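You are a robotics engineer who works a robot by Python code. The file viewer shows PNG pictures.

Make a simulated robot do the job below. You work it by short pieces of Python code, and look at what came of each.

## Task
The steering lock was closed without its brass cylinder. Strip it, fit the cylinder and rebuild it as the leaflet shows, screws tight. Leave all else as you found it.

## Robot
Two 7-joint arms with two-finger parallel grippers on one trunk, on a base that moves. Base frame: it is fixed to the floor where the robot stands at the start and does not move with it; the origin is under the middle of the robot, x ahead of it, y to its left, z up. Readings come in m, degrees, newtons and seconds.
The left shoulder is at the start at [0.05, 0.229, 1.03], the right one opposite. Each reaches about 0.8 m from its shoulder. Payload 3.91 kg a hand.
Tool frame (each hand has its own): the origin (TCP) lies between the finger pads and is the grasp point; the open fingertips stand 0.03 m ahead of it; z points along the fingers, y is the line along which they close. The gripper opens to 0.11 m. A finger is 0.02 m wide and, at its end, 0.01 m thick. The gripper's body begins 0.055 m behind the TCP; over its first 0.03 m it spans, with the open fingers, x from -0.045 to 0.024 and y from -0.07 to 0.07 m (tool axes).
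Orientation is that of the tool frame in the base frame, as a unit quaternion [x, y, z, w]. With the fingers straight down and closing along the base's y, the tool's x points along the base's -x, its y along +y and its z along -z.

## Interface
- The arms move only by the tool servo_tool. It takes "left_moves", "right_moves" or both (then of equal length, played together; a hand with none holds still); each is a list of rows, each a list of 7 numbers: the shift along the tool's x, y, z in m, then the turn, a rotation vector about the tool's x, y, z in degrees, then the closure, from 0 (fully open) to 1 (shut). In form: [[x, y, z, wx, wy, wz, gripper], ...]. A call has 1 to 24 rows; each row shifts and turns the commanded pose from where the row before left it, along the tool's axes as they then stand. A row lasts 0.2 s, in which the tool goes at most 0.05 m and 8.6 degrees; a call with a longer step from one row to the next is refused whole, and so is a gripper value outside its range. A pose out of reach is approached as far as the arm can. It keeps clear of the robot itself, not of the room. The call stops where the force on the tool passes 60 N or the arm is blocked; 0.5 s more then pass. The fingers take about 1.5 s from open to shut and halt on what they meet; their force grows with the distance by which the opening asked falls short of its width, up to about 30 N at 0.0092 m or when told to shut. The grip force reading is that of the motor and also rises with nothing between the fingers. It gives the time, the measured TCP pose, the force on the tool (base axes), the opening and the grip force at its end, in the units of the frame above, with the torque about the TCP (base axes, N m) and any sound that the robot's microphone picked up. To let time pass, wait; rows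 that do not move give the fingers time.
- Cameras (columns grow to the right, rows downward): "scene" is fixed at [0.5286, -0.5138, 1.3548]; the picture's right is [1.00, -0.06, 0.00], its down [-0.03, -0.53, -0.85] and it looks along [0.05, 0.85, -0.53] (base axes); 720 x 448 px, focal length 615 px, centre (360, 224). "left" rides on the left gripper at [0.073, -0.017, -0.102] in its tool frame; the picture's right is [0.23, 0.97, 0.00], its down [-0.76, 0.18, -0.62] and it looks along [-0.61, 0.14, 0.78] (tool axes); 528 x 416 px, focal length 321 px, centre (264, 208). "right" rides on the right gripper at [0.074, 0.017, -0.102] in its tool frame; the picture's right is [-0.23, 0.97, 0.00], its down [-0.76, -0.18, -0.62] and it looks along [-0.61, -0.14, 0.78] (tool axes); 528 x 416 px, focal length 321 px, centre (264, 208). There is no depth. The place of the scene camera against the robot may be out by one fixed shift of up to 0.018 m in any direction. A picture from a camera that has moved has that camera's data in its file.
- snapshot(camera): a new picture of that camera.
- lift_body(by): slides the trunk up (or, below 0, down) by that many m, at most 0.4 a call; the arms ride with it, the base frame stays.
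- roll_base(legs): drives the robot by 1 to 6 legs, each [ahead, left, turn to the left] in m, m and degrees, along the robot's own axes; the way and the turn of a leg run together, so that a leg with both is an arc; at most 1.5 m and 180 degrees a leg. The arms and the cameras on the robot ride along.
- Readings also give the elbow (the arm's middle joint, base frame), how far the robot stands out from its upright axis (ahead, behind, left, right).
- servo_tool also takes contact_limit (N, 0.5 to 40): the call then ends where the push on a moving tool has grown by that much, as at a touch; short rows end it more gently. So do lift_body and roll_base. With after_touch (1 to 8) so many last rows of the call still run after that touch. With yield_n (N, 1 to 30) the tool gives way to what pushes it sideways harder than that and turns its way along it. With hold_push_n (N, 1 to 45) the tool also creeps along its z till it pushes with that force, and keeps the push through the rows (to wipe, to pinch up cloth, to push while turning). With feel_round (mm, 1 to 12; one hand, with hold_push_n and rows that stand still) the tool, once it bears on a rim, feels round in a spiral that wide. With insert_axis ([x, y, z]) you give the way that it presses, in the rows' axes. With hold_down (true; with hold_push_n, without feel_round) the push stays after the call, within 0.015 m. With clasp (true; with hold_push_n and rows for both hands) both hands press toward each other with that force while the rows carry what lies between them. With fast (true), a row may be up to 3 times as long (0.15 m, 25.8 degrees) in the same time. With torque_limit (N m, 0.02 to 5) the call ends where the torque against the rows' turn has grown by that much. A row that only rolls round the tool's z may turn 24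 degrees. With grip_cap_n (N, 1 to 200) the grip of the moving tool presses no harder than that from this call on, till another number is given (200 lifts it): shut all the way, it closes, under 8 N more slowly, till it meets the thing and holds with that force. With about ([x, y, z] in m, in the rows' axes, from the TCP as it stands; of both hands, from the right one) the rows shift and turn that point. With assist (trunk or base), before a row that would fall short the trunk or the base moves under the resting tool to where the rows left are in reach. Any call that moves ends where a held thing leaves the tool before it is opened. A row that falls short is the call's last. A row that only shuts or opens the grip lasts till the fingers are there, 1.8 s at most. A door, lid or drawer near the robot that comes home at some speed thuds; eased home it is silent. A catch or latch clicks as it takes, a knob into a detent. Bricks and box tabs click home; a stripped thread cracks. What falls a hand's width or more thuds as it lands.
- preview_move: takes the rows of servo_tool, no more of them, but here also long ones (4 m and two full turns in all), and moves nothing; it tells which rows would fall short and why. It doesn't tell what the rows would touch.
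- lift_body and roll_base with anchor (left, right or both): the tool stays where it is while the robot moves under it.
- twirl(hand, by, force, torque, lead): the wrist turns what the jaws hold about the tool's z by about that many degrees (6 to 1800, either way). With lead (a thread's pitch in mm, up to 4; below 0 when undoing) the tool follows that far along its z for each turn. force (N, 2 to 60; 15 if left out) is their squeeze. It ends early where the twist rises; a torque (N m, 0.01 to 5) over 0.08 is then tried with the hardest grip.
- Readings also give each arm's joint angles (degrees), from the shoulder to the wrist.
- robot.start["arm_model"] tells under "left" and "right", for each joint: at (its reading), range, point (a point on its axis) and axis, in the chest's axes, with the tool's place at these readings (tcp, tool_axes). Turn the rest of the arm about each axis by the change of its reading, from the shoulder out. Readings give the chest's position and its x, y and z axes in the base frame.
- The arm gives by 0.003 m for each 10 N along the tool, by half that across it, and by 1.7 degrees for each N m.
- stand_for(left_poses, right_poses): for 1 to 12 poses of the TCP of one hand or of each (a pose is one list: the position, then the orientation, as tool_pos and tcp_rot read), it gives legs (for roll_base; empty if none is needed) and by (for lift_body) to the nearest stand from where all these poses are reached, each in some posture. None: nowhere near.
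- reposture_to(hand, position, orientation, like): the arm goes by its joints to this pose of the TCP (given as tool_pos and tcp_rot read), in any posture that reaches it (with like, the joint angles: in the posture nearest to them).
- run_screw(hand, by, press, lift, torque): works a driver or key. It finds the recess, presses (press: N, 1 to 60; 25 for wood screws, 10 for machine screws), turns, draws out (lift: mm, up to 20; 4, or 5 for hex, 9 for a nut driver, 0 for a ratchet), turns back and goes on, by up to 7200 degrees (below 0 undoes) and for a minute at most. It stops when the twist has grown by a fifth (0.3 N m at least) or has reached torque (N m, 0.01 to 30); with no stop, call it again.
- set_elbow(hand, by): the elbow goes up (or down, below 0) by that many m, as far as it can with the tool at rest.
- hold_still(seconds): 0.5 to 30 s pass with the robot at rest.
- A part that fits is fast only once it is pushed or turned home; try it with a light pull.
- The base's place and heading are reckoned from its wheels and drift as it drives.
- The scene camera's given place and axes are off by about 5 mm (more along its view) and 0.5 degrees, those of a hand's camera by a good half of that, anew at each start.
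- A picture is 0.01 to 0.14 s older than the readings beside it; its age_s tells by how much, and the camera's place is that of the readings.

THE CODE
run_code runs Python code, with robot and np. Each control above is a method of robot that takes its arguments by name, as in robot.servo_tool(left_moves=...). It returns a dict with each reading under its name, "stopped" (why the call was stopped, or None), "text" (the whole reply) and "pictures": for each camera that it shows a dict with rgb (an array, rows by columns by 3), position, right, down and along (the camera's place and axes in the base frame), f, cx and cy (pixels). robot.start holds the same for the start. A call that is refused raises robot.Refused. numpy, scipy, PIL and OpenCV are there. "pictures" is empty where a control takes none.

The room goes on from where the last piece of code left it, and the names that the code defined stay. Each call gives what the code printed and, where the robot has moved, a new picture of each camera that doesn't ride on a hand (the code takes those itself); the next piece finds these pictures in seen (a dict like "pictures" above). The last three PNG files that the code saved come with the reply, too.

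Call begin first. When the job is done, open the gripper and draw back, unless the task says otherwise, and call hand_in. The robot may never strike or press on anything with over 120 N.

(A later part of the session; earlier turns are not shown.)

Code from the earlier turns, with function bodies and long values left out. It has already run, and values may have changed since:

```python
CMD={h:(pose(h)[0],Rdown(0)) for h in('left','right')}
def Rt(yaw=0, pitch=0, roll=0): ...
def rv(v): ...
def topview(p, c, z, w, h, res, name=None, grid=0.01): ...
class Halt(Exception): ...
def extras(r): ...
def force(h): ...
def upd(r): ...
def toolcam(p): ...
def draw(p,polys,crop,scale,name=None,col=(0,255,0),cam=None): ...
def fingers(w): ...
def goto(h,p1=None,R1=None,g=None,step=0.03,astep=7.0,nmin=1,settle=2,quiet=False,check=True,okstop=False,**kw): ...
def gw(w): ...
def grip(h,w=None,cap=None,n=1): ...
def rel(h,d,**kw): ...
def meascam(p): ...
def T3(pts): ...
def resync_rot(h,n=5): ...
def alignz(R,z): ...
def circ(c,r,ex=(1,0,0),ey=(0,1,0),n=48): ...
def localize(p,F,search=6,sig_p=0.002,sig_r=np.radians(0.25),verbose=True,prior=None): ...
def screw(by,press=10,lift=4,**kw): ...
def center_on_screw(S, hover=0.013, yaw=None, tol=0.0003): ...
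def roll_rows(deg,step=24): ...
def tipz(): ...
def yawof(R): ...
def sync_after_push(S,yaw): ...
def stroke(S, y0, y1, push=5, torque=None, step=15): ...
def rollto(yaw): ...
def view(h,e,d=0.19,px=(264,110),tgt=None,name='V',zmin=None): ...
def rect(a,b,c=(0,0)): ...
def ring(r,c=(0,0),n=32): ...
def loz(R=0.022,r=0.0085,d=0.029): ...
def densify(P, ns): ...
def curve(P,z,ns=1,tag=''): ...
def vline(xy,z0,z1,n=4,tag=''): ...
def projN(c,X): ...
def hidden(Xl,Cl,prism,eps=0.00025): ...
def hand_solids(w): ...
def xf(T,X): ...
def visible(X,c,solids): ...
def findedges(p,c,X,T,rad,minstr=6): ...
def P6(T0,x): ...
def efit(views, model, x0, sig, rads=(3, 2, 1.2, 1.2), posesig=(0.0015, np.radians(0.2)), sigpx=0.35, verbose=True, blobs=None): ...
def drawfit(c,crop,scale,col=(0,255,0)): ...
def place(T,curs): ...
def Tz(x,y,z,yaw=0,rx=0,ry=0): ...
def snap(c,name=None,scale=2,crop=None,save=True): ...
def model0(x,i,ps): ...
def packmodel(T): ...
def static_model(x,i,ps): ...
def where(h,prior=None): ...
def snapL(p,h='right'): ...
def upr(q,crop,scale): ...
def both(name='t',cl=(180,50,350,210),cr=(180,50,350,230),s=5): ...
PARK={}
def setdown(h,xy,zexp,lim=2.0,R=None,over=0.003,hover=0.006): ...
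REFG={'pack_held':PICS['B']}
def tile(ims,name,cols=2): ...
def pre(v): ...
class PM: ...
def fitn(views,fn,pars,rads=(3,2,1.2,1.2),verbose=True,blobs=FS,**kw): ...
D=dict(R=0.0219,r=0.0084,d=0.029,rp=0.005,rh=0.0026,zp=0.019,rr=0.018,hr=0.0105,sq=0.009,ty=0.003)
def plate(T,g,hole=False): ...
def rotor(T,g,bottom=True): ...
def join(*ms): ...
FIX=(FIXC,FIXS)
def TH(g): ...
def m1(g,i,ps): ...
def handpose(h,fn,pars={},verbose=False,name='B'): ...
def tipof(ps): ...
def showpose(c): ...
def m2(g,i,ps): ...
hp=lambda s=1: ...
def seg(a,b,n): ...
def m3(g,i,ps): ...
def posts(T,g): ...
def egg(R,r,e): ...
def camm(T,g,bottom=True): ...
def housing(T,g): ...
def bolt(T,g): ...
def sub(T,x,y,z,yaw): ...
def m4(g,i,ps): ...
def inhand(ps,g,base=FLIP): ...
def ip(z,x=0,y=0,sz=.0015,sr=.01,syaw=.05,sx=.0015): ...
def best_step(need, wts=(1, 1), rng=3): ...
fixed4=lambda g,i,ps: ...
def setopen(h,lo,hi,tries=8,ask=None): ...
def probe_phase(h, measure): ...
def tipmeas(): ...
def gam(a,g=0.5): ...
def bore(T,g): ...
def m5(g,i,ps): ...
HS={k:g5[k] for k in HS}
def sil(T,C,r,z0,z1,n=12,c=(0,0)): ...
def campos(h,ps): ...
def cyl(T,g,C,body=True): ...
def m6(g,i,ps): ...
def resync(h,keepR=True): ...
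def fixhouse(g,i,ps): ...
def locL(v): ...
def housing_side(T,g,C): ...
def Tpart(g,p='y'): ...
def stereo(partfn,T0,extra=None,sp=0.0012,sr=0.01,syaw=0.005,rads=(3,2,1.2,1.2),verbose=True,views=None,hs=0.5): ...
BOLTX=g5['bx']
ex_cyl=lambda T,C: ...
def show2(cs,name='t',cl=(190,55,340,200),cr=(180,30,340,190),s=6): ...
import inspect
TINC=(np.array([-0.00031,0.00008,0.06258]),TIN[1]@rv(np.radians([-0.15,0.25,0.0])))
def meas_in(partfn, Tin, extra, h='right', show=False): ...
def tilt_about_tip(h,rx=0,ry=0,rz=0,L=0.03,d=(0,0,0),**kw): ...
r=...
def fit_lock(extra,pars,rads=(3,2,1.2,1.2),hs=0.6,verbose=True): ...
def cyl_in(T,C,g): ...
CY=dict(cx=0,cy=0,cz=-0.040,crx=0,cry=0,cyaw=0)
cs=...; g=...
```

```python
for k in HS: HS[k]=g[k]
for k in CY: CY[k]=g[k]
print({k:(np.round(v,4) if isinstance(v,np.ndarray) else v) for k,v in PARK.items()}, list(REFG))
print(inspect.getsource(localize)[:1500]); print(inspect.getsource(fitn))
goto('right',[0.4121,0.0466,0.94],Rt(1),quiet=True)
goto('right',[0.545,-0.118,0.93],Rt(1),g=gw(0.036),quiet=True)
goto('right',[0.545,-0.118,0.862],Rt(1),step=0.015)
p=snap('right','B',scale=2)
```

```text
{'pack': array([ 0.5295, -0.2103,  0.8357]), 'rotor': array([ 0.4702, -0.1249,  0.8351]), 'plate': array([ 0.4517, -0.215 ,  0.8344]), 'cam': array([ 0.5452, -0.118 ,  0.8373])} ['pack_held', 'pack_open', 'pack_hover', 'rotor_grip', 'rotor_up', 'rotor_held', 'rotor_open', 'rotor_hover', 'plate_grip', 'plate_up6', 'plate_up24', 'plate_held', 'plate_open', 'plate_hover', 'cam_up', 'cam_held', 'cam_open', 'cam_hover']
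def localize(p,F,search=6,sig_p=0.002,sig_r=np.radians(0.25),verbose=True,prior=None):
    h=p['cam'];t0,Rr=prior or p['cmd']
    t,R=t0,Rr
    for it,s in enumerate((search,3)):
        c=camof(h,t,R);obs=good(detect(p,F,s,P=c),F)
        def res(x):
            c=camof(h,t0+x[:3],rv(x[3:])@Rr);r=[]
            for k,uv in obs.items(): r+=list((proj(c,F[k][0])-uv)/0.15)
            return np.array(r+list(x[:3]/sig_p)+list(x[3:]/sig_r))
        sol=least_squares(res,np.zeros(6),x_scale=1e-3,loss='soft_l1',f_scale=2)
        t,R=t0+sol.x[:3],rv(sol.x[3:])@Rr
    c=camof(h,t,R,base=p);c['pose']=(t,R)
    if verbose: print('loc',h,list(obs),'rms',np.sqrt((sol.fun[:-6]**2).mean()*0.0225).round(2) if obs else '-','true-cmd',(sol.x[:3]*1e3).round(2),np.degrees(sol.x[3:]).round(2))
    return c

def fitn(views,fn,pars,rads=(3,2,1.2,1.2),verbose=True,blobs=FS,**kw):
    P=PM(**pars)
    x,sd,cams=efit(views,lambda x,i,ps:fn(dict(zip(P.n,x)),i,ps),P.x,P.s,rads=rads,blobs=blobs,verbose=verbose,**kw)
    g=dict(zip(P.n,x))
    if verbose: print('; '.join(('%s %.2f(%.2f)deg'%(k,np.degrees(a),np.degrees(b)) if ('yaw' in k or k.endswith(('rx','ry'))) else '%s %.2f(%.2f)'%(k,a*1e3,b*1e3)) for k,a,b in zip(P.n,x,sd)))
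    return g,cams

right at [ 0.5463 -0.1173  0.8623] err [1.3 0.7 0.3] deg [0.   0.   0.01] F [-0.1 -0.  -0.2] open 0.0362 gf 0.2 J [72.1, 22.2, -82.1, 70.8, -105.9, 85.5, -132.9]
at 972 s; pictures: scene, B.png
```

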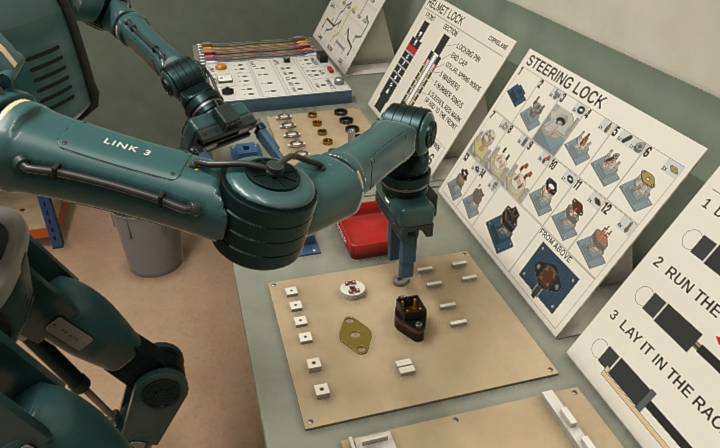

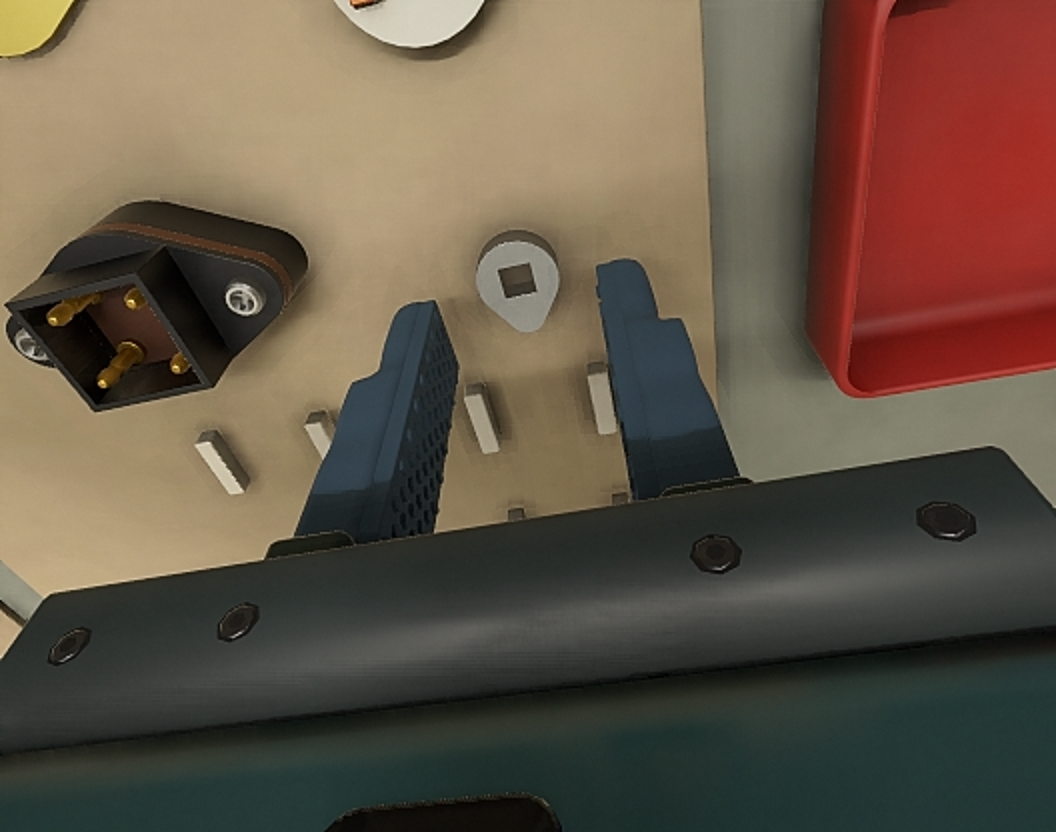

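```python
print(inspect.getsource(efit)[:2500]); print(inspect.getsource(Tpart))
def see_rel(partfn,p0,yaw0=0,sp=0.003,sz=0.0015,syaw=0.08,sr=0.005,rads=(8,4,2,1.2),h='right',crop=(180,60,340,220),name='t'):
    # part pose against the hand (hand pose = command, held fixed)
    v=snap(h,'B',save=False);v['pose']=(CMD[h][0].copy(),CMD[h][1].copy())
    hand=(v['pose'],hand_solids(v['w']))
    def m(g,i,ps):
        c,s=partfn(Tpart(g,'q'),campos(h,ps));return c,s
    g,cs=fitn([v],m,dict(qx=(p0[0],sp),qy=(p0[1],sp),qz=(p0[2],sz),qyaw=(np.radians(yaw0),syaw),qrx=(0,sr),qry=(0,sr)),rads=rads,blobs=None,posesig=(1e-6,1e-6))
    if name: tile([drawfit(cs[0],crop,6)],name,cols=1)
    return g,cs[0]
g,c=see_rel(lambda T,C:camm(T,{}),[0.545,-0.118,0.8105],1)
```

```text
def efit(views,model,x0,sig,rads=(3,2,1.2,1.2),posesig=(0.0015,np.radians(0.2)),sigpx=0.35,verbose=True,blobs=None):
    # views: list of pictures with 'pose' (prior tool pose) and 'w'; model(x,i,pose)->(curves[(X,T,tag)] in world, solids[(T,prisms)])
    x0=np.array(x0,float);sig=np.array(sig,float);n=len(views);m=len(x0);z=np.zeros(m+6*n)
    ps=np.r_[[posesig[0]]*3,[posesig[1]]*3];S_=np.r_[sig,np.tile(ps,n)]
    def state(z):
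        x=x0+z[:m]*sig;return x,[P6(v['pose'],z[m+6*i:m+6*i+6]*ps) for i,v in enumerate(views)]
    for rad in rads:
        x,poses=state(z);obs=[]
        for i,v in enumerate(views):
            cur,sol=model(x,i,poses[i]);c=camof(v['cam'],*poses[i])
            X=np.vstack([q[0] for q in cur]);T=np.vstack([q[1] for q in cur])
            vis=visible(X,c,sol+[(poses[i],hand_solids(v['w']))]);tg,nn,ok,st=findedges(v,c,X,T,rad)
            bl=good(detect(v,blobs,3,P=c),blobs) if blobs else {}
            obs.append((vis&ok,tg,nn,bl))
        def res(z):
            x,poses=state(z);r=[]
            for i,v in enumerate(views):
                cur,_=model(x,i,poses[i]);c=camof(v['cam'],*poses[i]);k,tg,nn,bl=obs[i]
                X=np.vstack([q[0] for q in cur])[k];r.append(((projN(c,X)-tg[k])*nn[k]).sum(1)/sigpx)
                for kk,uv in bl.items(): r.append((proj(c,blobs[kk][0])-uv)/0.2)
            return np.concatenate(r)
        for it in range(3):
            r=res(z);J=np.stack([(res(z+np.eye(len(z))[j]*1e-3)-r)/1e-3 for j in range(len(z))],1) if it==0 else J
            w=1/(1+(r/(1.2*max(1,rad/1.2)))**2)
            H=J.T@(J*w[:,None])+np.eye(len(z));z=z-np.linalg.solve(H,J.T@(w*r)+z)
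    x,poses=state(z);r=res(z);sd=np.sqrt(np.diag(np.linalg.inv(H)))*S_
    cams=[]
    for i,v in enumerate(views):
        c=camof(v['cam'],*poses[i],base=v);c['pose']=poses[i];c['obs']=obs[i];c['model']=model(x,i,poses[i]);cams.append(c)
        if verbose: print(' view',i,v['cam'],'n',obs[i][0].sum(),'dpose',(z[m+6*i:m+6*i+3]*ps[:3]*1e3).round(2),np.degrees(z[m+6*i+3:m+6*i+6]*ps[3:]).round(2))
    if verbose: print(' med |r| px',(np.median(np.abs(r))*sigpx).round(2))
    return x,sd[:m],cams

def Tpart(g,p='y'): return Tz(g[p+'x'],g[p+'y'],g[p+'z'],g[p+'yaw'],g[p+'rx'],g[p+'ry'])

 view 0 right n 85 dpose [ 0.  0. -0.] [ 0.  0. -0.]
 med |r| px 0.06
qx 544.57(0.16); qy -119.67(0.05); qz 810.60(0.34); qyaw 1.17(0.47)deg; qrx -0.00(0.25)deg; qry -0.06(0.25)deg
at 972 s; pictures: t.png
```

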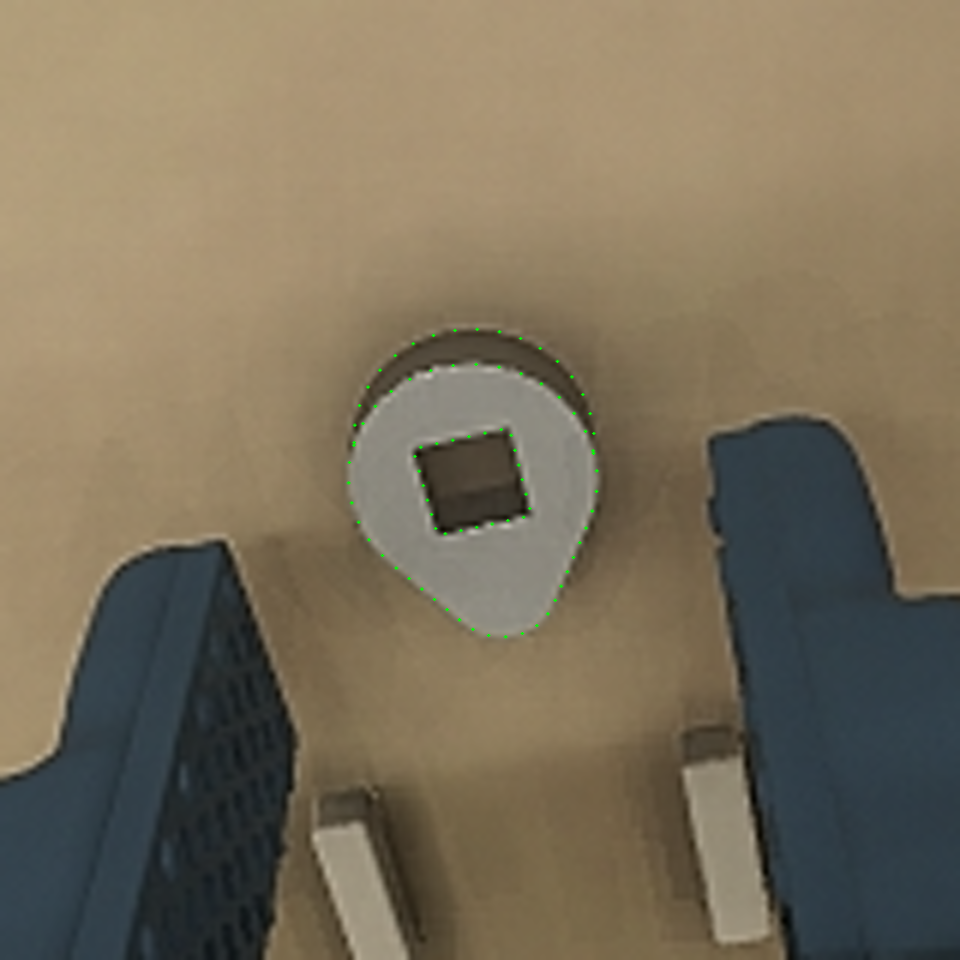

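```python
goto('right',[0.5446,-0.1197,0.845],step=0.008)
g,c=see_rel(lambda T,C:camm(T,{}),[0.5446,-0.1197,0.8106],1,rads=(5,2,1.2),name=None)
goto('right',[g['qx'],g['qy'],g['qz']+0.0265],step=0.002,contact_limit=3)
g,c=see_rel(lambda T,C:camm(T,{}),[g['qx'],g['qy'],g['qz']],1,rads=(5,2,1.2))
print((np.array([g['qx'],g['qy'],g['qz']])-CMD['right'][0])*1e3)
```

```text
right at [ 0.5448 -0.1208  0.8455] err [ 0.2 -1.1  0.5] deg [0.   0.   0.01] F [-0.1 -0.5 -0.2] open 0.0362 gf 0.0 J [70.8, 22.0, -82.7, 69.5, -106.7, 83.7, -133.7] 
 view 0 right n 84 dpose [ 0. -0.  0.] [-0.  0. -0.]
 med |r| px 0.06
qx 544.00(0.15); qy -119.05(0.04); qz 810.37(0.29); qyaw 1.01(0.44)deg; qrx 0.03(0.25)deg; qry -0.15(0.24)deg
right at [ 0.5424 -0.118   0.8391] err [-1.6  1.1  2.2] deg [0.   0.   0.01] F [-0.5  0.2 -0.6] open 0.0362 gf 0.2 J [70.1, 21.7, -83.1, 69.1, -107.1, 82.9, -133.7] 
 view 0 right n 84 dpose [-0.  0.  0.] [-0.  0. -0.]
 med |r| px 0.05
qx 544.67(0.15); qy -119.47(0.04); qz 810.23(0.27); qyaw 1.08(0.43)deg; qrx 0.02(0.25)deg; qry -0.18(0.23)deg
[  0.6686  -0.4289 -26.6356]
at 975 s; pictures: scene, t.png
```

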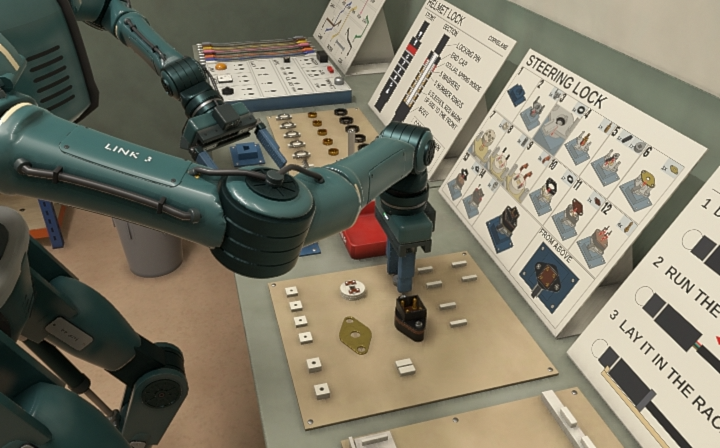

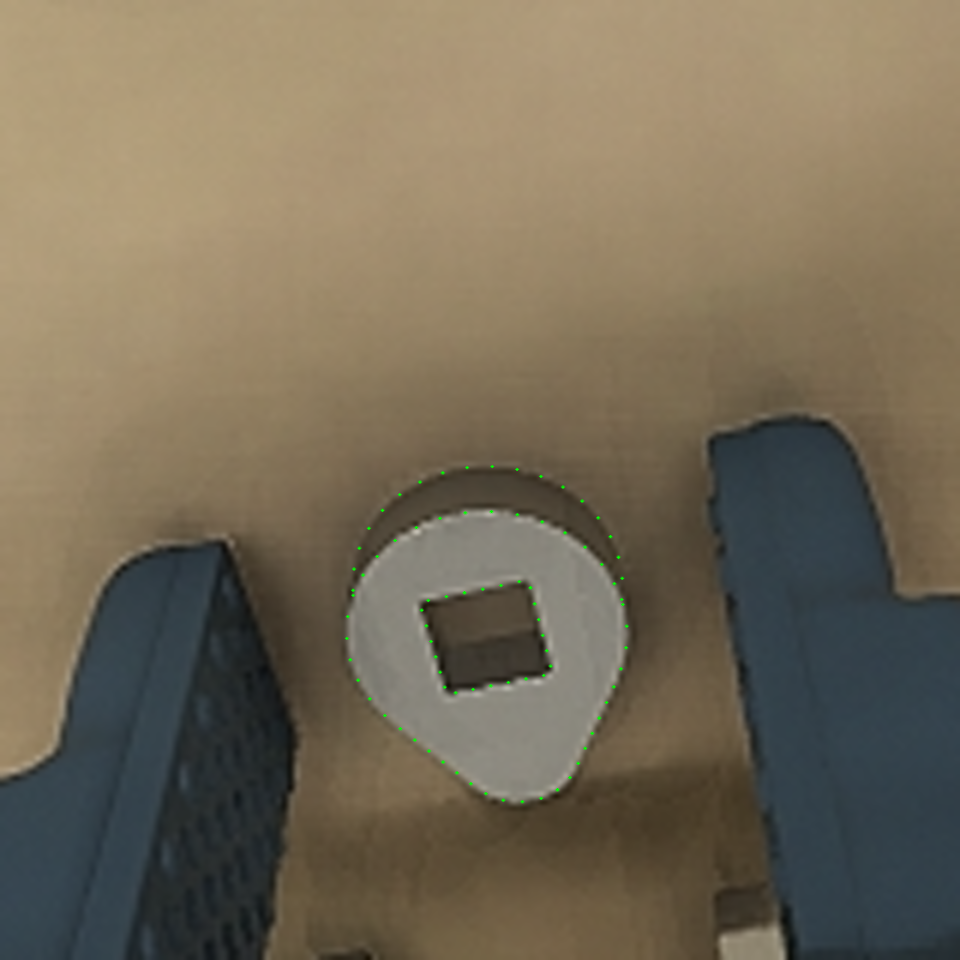

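```python
grip('right',None,cap=10,n=3)
rel('right',[0,0,0.02],step=0.005)
p,R=CMD['right']
g,c=see_rel(lambda T,C:camm(T,{}),p+[0.0006,0,-0.0266],1,rads=(4,2,1.2),sr=0.03)
def tin_from(g):
    Q=Tpart(g,'q');p,R=CMD['right'];Tin=(R.T@(Q[0]-p),R.T@Q[1]);print('in hand',(Tin[0]*1e3).round(2));return Tin
TCAM=tin_from(g)
```

```text
right grip: open 0.0212 gf 8.9 F [ 0.2  0.  -0.2] M [0.01, -0.02, 0.02] pos [ 0.5424 -0.1181  0.8392] 
right at [ 0.544  -0.1187  0.859 ] err [-0.   0.3  2.1] deg [0.   0.   0.01] F [-0.2 -0.2  0.3] open 0.0212 gf 8.1 J [70.8, 22.2, -80.7, 70.7, -107.3, 85.8, -133.4] 
 view 0 right n 61 dpose [ 0. -0. -0.] [-0. -0.  0.]
 med |r| px 0.09
qx 544.48(0.27); qy -118.80(0.07); qz 830.37(0.47); qyaw 0.89(0.47)deg; qrx 0.07(0.62)deg; qry 0.21(0.49)deg
in hand [-0.48  0.24 26.49]
at 979 s; pictures: scene, t.png
```

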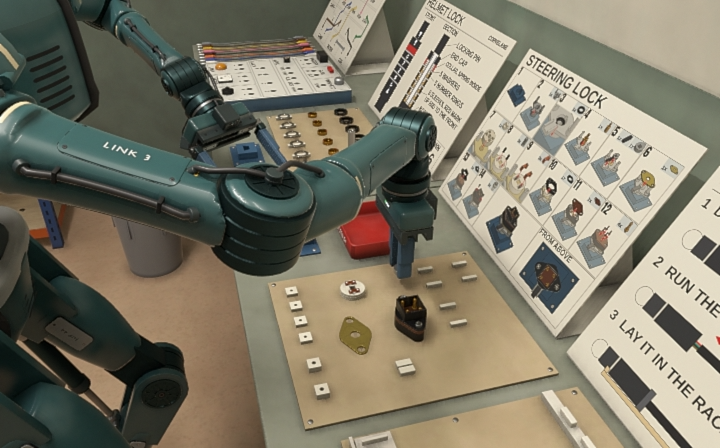

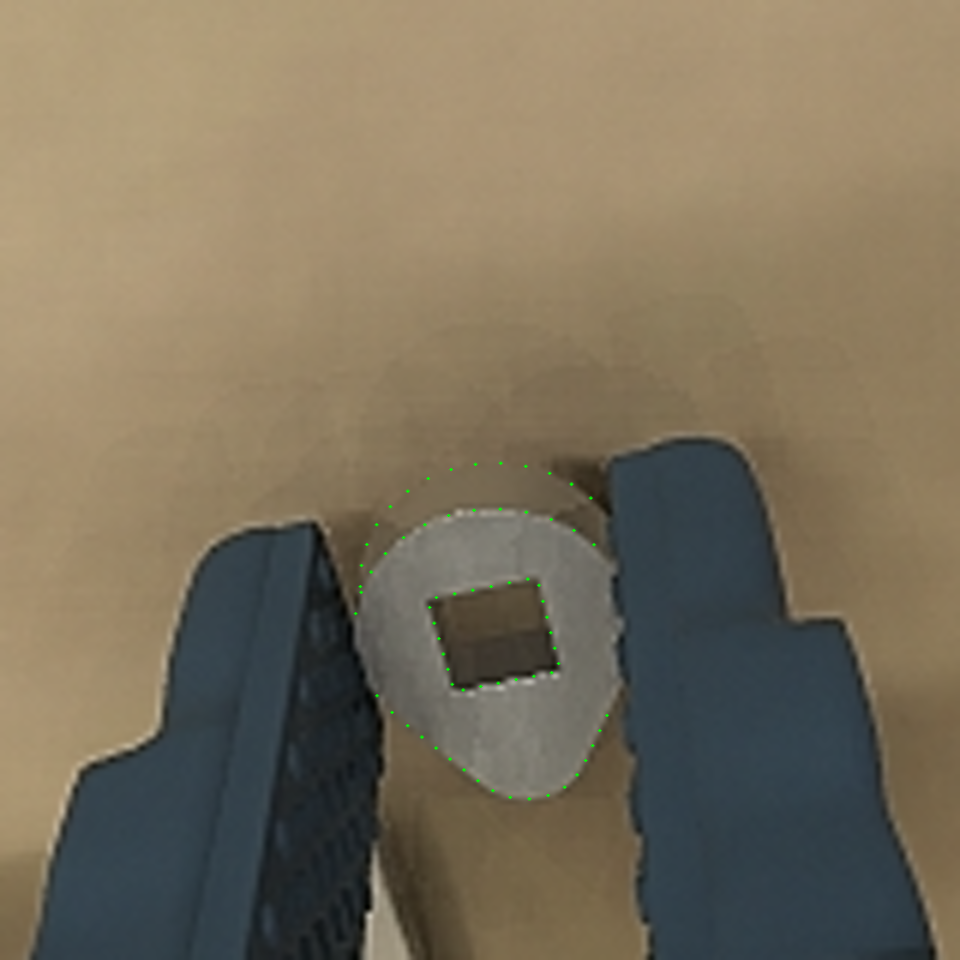

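```python
TCAM=(np.array([-0.00055,0.00024,0.0266]),TCAM[1])
rel('right',[0,0,0.07],step=0.02,quiet=True)
goto('right',[0.4121,0.0462,0.927],Rt(1),step=0.02,quiet=True)
goto('right',[0.4121,0.0462,0.905],Rt(1),step=0.008)
ex_cam=lambda T,C:join(bolt(T,dict(bx=BOLTX,by=0)),cyl_in(T,C,{}))
g,cs,Tin,relp,relr=stereo(lambda T,C:camm(T,{}),TCAM,ex_cam,sp=0.0008,syaw=0.01)
show2(cs,cr=(180,60,340,220))
```

```text
right at [0.4114 0.0451 0.9067] err [-0.7 -1.1  1.7] deg [0.   0.   0.01] F [ 0.2 -0.1 -0.8] open 0.0212 gf 8.8 J [72.9, 7.1, -83.5, 89.7, -107.0, 94.0, -100.0] 
 view 0 right n 321 dpose [-0.19  0.08 -0.11] [-0.08 -0.15 -0.03]
 view 1 left n 300 dpose [-0.41  0.36  0.49] [ 0.19  0.04 -0.01]
 med |r| px 0.22
hx 412.49(0.08); hy 46.05(0.08); hz 849.03(0.08); hyaw 0.49(0.06)deg; hrx -0.07(0.07)deg; hry 0.08(0.08)deg; qx 413.38(0.13); qy 45.13(0.11); qz 879.11(0.12); qyaw 0.89(0.35)deg; qrx -0.28(0.35)deg; qry -0.35(0.26)deg
part vs housing mm [ 0.84 -0.96 30.08] deg [-0.21 -0.43  0.4 ] | in hand [-0.52  0.25 26.51] [-0.17 -0.39  0.02]
tip true [412.88  44.86 875.62] tcp true-cmd [ 0.69 -1.24  0.62] yaw 0.98 tilt rx -0.18 ry -0.17
scaled by 0.9895833333333334
at 984 s; pictures: scene, t.png
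```

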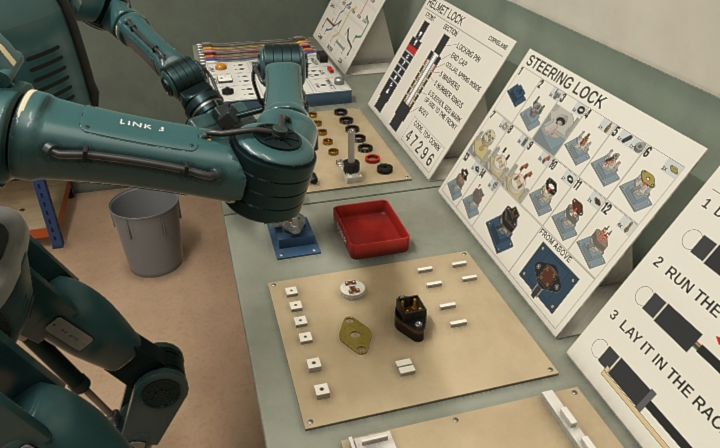

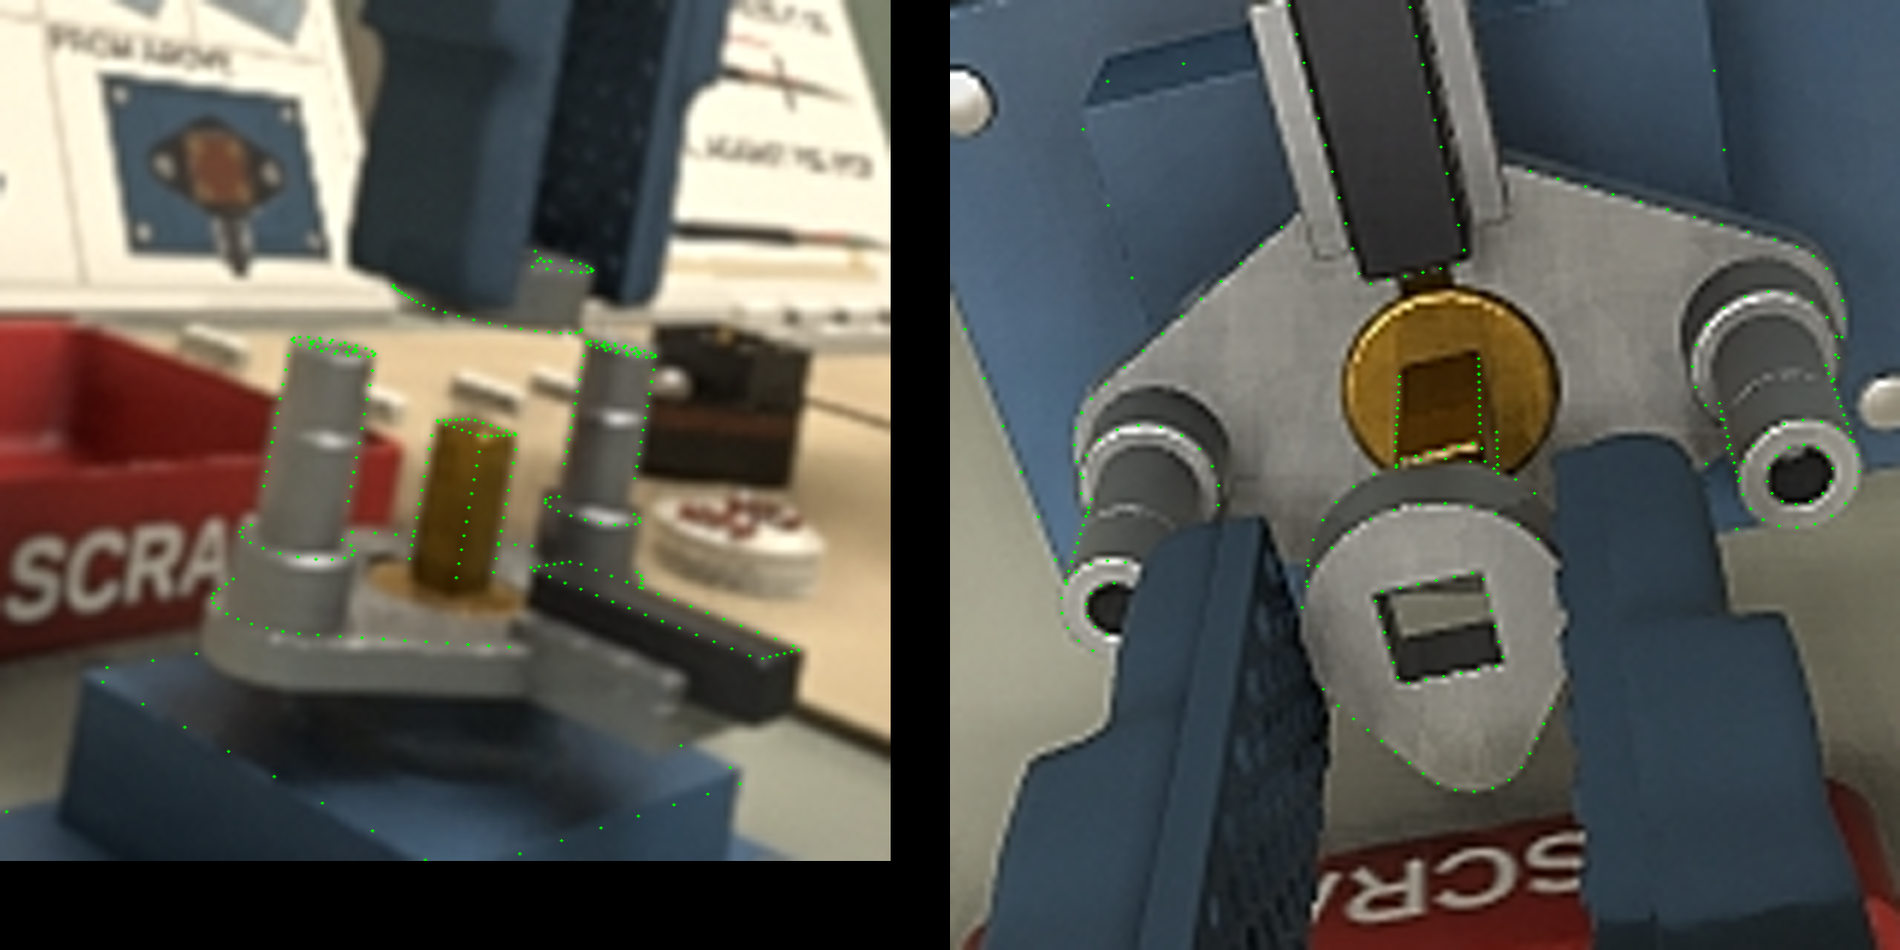

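```python
def shank_top():
    return np.array([CY['cx']+CY['cry']*D['yt'],CY['cy']-CY['crx']*D['yt'],CY['cz']+D['yt']])
print(shank_top()*1e3)
TCAM=(np.array([-0.00053,0.00025,0.02653]),TCAM[1])
rel('right',[-0.0007,0.0007,-0.0122],step=0.003,settle=3,contact_limit=2.5)
g,cs,Tin,relp,relr=stereo(lambda T,C:camm(T,{}),TCAM,ex_cam,sp=0.0008,syaw=0.01)
relp2,relr2,c,g2=meas_in(lambda T,C:camm(T,{}),TCAM,ex_cam)
show2(cs,cr=(180,60,340,220))
```

```text
[ 0.133  -0.2623  8.4055]
right at [0.4117 0.0468 0.893 ] err [ 0.3 -0.1  0.2] deg [0.   0.   0.01] F [ 0.3 -0.1 -0.3] open 0.0212 gf 8.7 J [70.9, 7.0, -83.4, 89.1, -109.1, 93.6, -100.7] 
 view 0 right n 299 dpose [-0.28  0.14  0.03] [-0.09 -0.24 -0.02]
 view 1 left n 266 dpose [-0.02 -0.1   0.11] [0.07 0.1  0.06]
 med |r| px 0.19
hx 412.49(0.08); hy 46.16(0.07); hz 849.04(0.08); hyaw 0.50(0.05)deg; hrx -0.01(0.07)deg; hry -0.02(0.08)deg; qx 413.59(0.11); qy 45.21(0.09); qz 866.98(0.11); qyaw 1.07(0.35)deg; qrx -0.39(0.34)deg; qry -0.40(0.27)deg
part vs housing mm [ 1.1  -0.96 17.94] deg [-0.38 -0.38  0.57] | in hand [-0.64  0.19 26.75] [-0.22 -0.48  0.19]
tip true [412.96  45.   863.72] tcp true-cmd [ 1.49 -1.77  0.92] yaw 0.99 tilt rx -0.26 ry -0.13
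part vs housing [ 1.   -0.92 18.1 ] [-0.1   0.1   0.37] housing [412.48  46.11   0.52] | tip true [412.98  44.95 863.74] tcp true-cmd [ 1.54 -1.83  0.94] yaw 1.00 tilt rx -0.23 ry -0.09
scaled by 0.9895833333333334
at 986 s; pictures: scene, t.png
```

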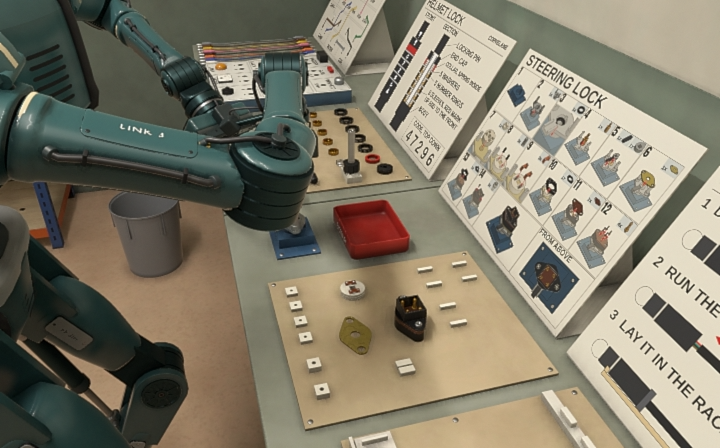

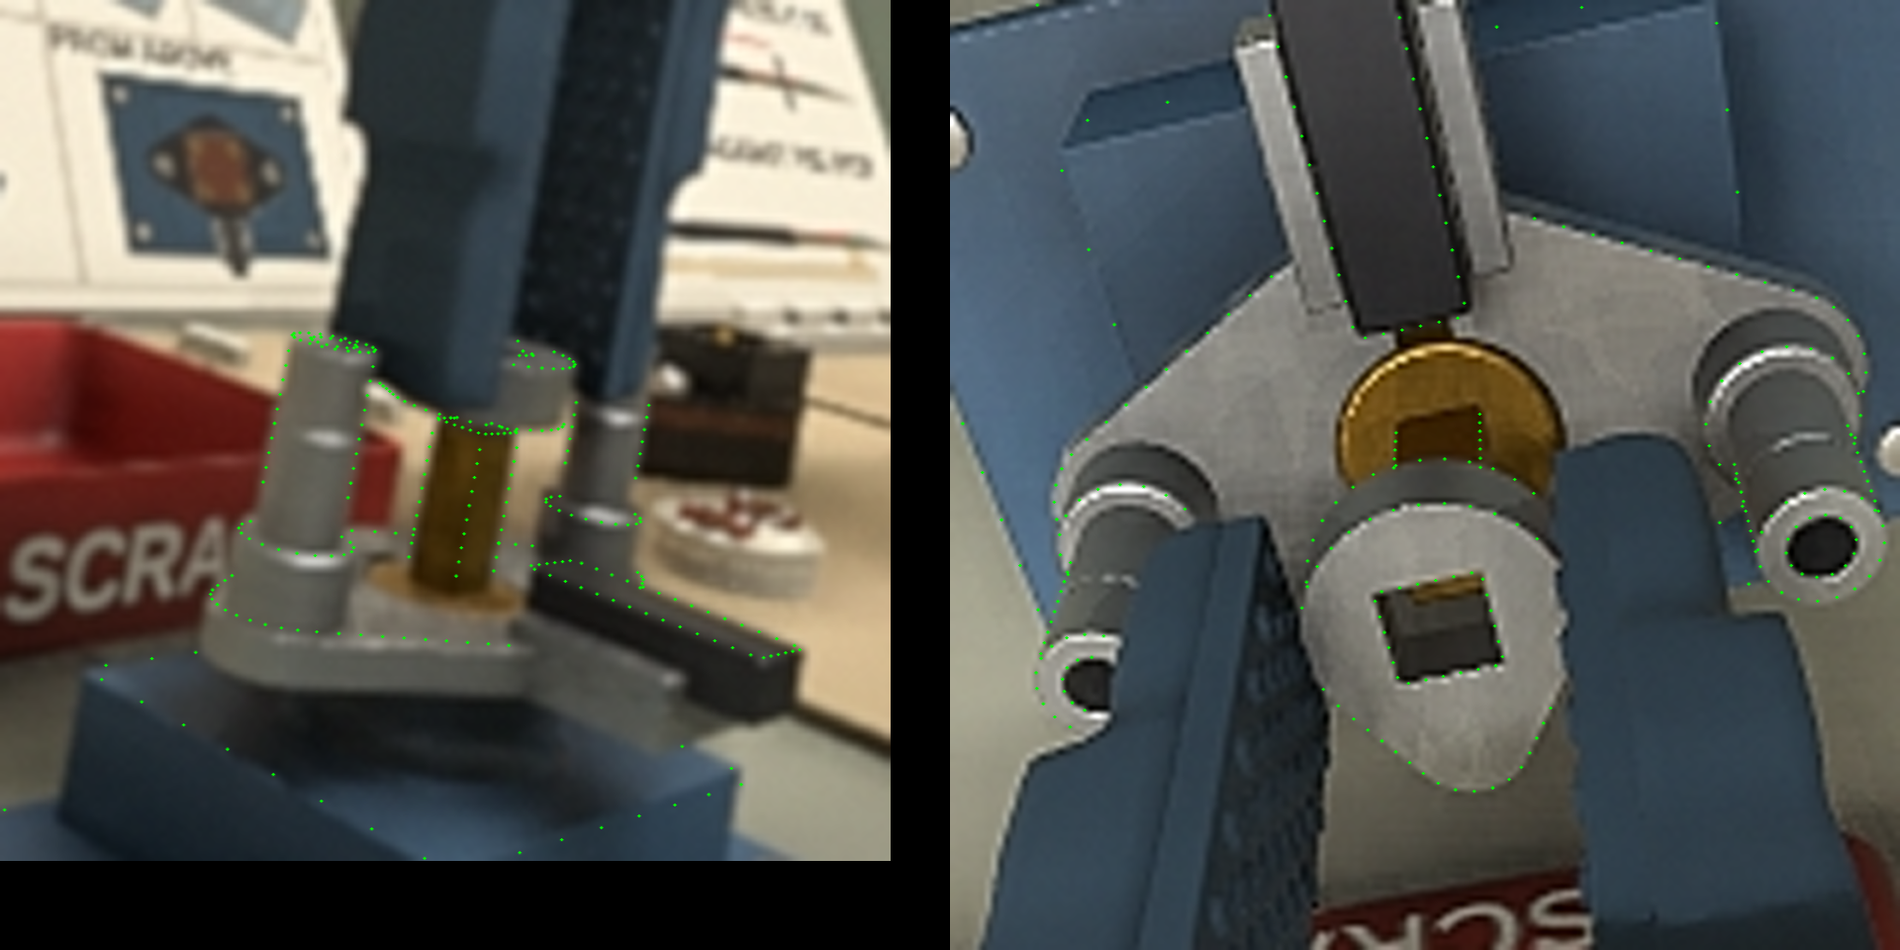

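```python
def align(partfn,Tin,extra,target,tol=0.00028,n=7,gain=0.7,off=(0,0,0)):
    for i in range(n):
        relp,relr,c,g=meas_in(partfn,Tin,extra)
        q=relp+rv(np.radians(relr))@np.array(off)
        e=np.r_[(np.array(target)[:2]-q[:2]),0]
        if np.abs(e).max()<tol: print('aligned, err',(-e*1e3).round(2));return True,relp,relr
        if i<n-1: rel('right',e*gain,quiet=True,settle=3)
    print('not aligned',(-e*1e3).round(2));return False,relp,relr
ok,relp,relr=align(lambda T,C:camm(T,{}),TCAM,ex_cam,shank_top())
```

```text
part vs housing [ 1.01 -0.91 18.1 ] [-0.11  0.1   0.37] housing [412.49  46.12   0.52] | tip true [412.99  44.96 863.73] tcp true-cmd [ 1.55 -1.82  0.93] yaw 1.00 tilt rx -0.24 ry -0.08
part vs housing [ 0.33  0.28 18.08] [-0.06  0.08  0.37] housing [412.46  46.07   0.51] | tip true [412.28  46.09 863.74] tcp true-cmd [ 1.44 -1.16  0.94] yaw 0.98 tilt rx -0.19 ry -0.10
part vs housing [-0.02 -0.75 18.01] [-0.06  0.04  0.35] housing [412.47  46.09   0.52] | tip true [411.95  45.09 863.62] tcp true-cmd [ 1.23 -1.78  0.82] yaw 0.98 tilt rx -0.20 ry -0.15
part vs housing [-0.01 -0.67 18.04] [-0.07  0.04  0.35] housing [412.46  46.1    0.52] | tip true [411.95  45.18 863.67] tcp true-cmd [ 1.12 -2.04  0.87] yaw 0.98 tilt rx -0.20 ry -0.15
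part vs housing [ 0.24  0.4  18.06] [-0.07  0.05  0.37] housing [412.46  46.09   0.52] | tip true [412.19  46.24 863.68] tcp true-cmd [ 1.27 -1.26  0.88] yaw 1.00 tilt rx -0.20 ry -0.14
part vs housing [ 0.27  0.27 18.05] [-0.03  0.03  0.37] housing [412.45  46.04   0.5 ] | tip true [412.22  46.07 863.68] tcp true-cmd [ 1.36 -0.98  0.88] yaw 0.98 tilt rx -0.17 ry -0.16
part vs housing [ 0.01 -0.78 17.9 ] [-0.06  0.03  0.37] housing [412.45  46.07   0.51] | tip true [411.95  45.04 863.55] tcp true-cmd [ 1.19 -1.63  0.75] yaw 0.98 tilt rx -0.19 ry -0.16
not aligned [-0.13 -0.51 -0.  ]
at 992 s; pictures: scene
```

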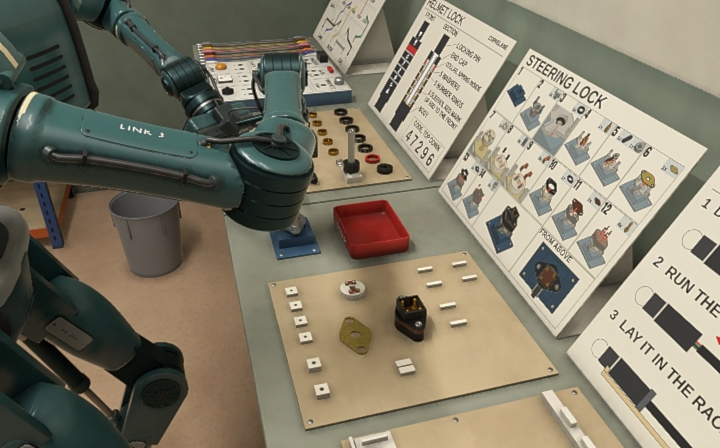

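```python
tilt_about_tip('right',rx=0.5,quiet=True)
relp,relr,c,g=meas_in(lambda T,C:camm(T,{}),TCAM,ex_cam)
print(((relp+rv(np.radians(relr))@[0,0,-0.0075]-shank_top())*1e3).round(2))
```

```text
part vs housing [ 0.05 -0.78 17.82] [ 0.45 -0.05  0.37] housing [412.46  46.09   0.51] | tip true [412.01  45.09 863.51] tcp true-cmd [ 1.21 -1.57  0.71] yaw 0.98 tilt rx 0.31 ry -0.24
[-0.07 -0.46  1.92]
at 993 s; pictures: scene
```

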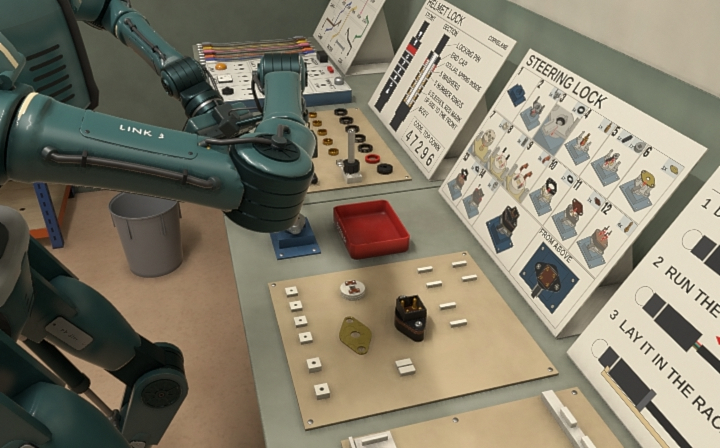

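```python
r=rel('right',[0,0,-0.005],step=0.0005,contact_limit=1.5,okstop=True,settle=2)
relp,relr,c,g=meas_in(lambda T,C:camm(T,{}),TCAM,ex_cam)
print(((relp+rv(np.radians(relr))@[0,0,-0.0075]-shank_top())*1e3).round(2))
both('t')
```

```text
right at [0.4109 0.0482 0.8888] err [0.2 1.7 1. ] deg [-0.04 -0.04  0.01] F [0.1 0.1 0.1] open 0.0212 gf 8.9 J [70.3, 7.3, -83.8, 89.3, -109.7, 92.6, -100.7] 
part vs housing [ 0.28 -0.87 12.03] [0.42 0.02 0.35] housing [412.47  46.07   0.51] | tip true [412.26  44.98 857.81] tcp true-cmd [ 1.49 -1.66  0.01] yaw 0.96 tilt rx 0.28 ry -0.16
[ 0.15 -0.55 -3.88]
at 995 s; pictures: scene, t.png
```

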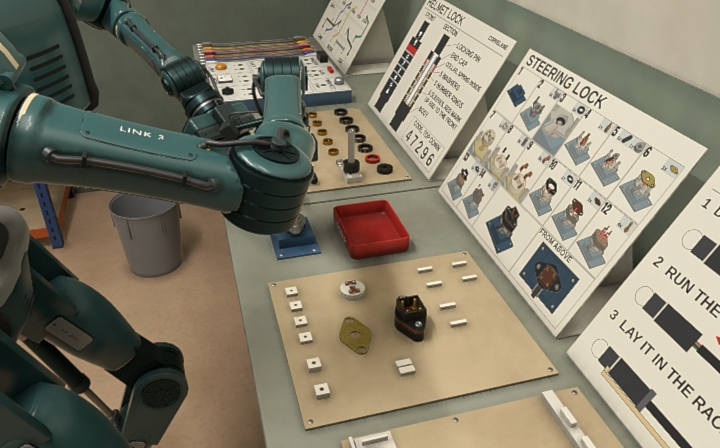

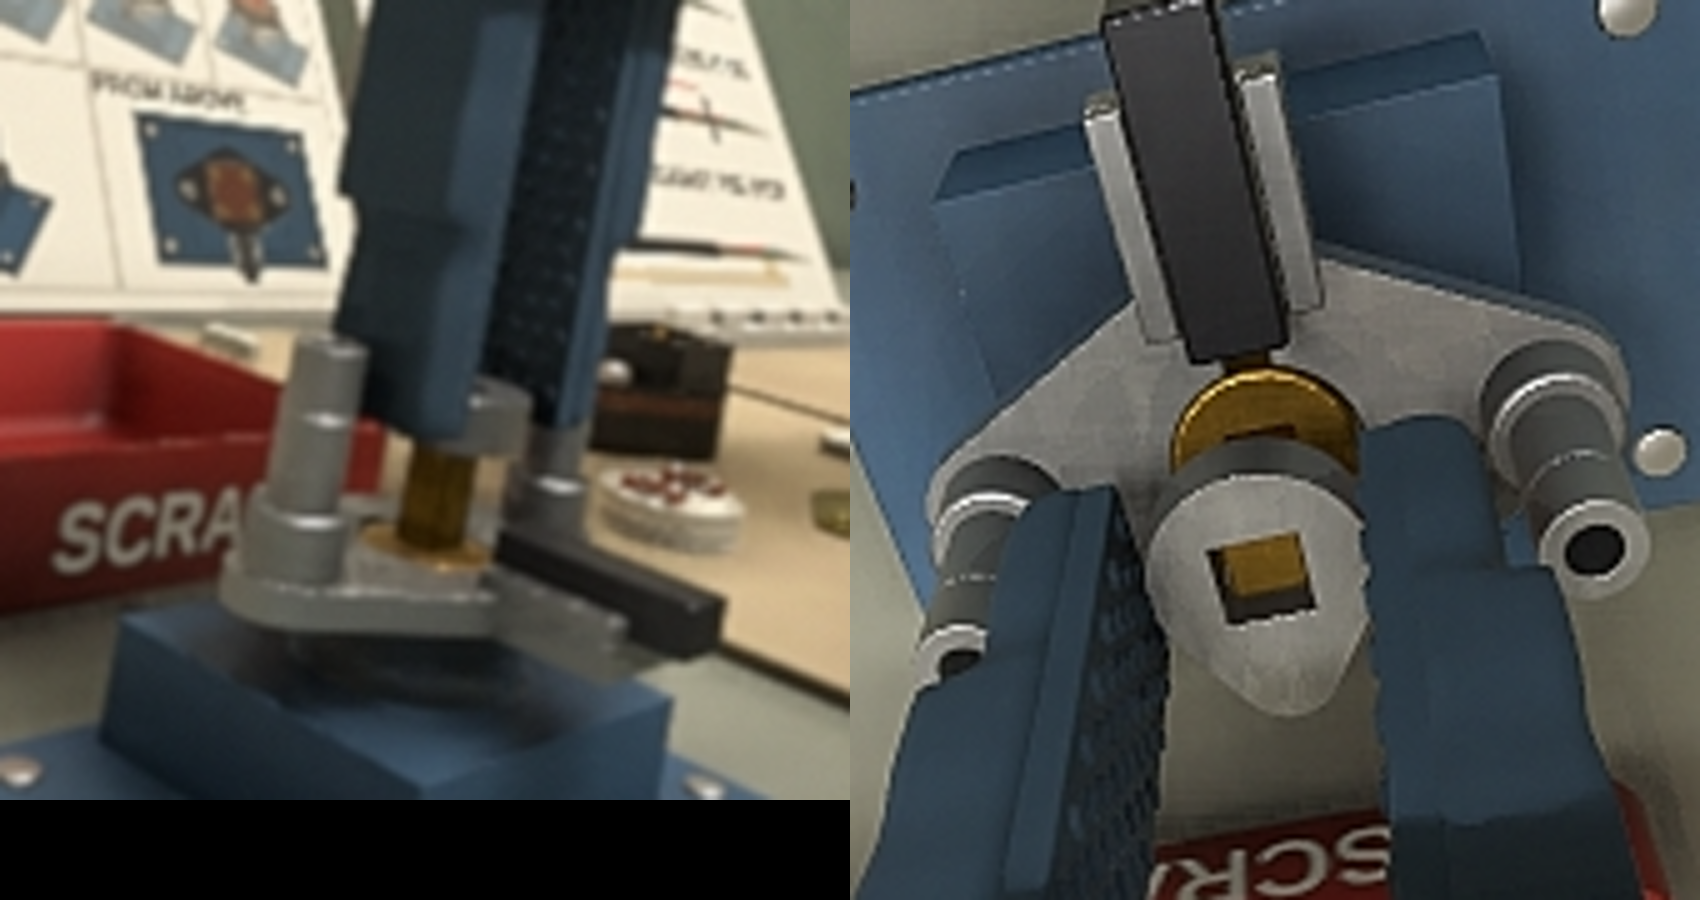

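```python
r=rel('right',[0,0.0003,-0.008],step=0.001,contact_limit=2.5,okstop=True,settle=2)
relp,relr,c,g=meas_in(lambda T,C:camm(T,{}),TCAM,lambda T,C:bolt(T,dict(bx=BOLTX,by=0)))
both('t')
```

```text
right at [0.4115 0.0454 0.8796] err [ 0.8 -1.4 -0.2] deg [-0.04 -0.04  0.01] F [ 0.3  0.  -0.2] open 0.0212 gf 8.6 J [69.7, 7.3, -84.4, 88.8, -110.3, 91.8, -100.9] 
part vs housing [ 0.26 -0.79  4.24] [ 0.43 -0.1   0.29] housing [412.49  46.09   0.52] | tip true [412.25  45.06 849.96] tcp true-cmd [ 1.44 -1.88  0.16] yaw 0.91 tilt rx 0.28 ry -0.26
at 998 s; pictures: scene, t.png
```

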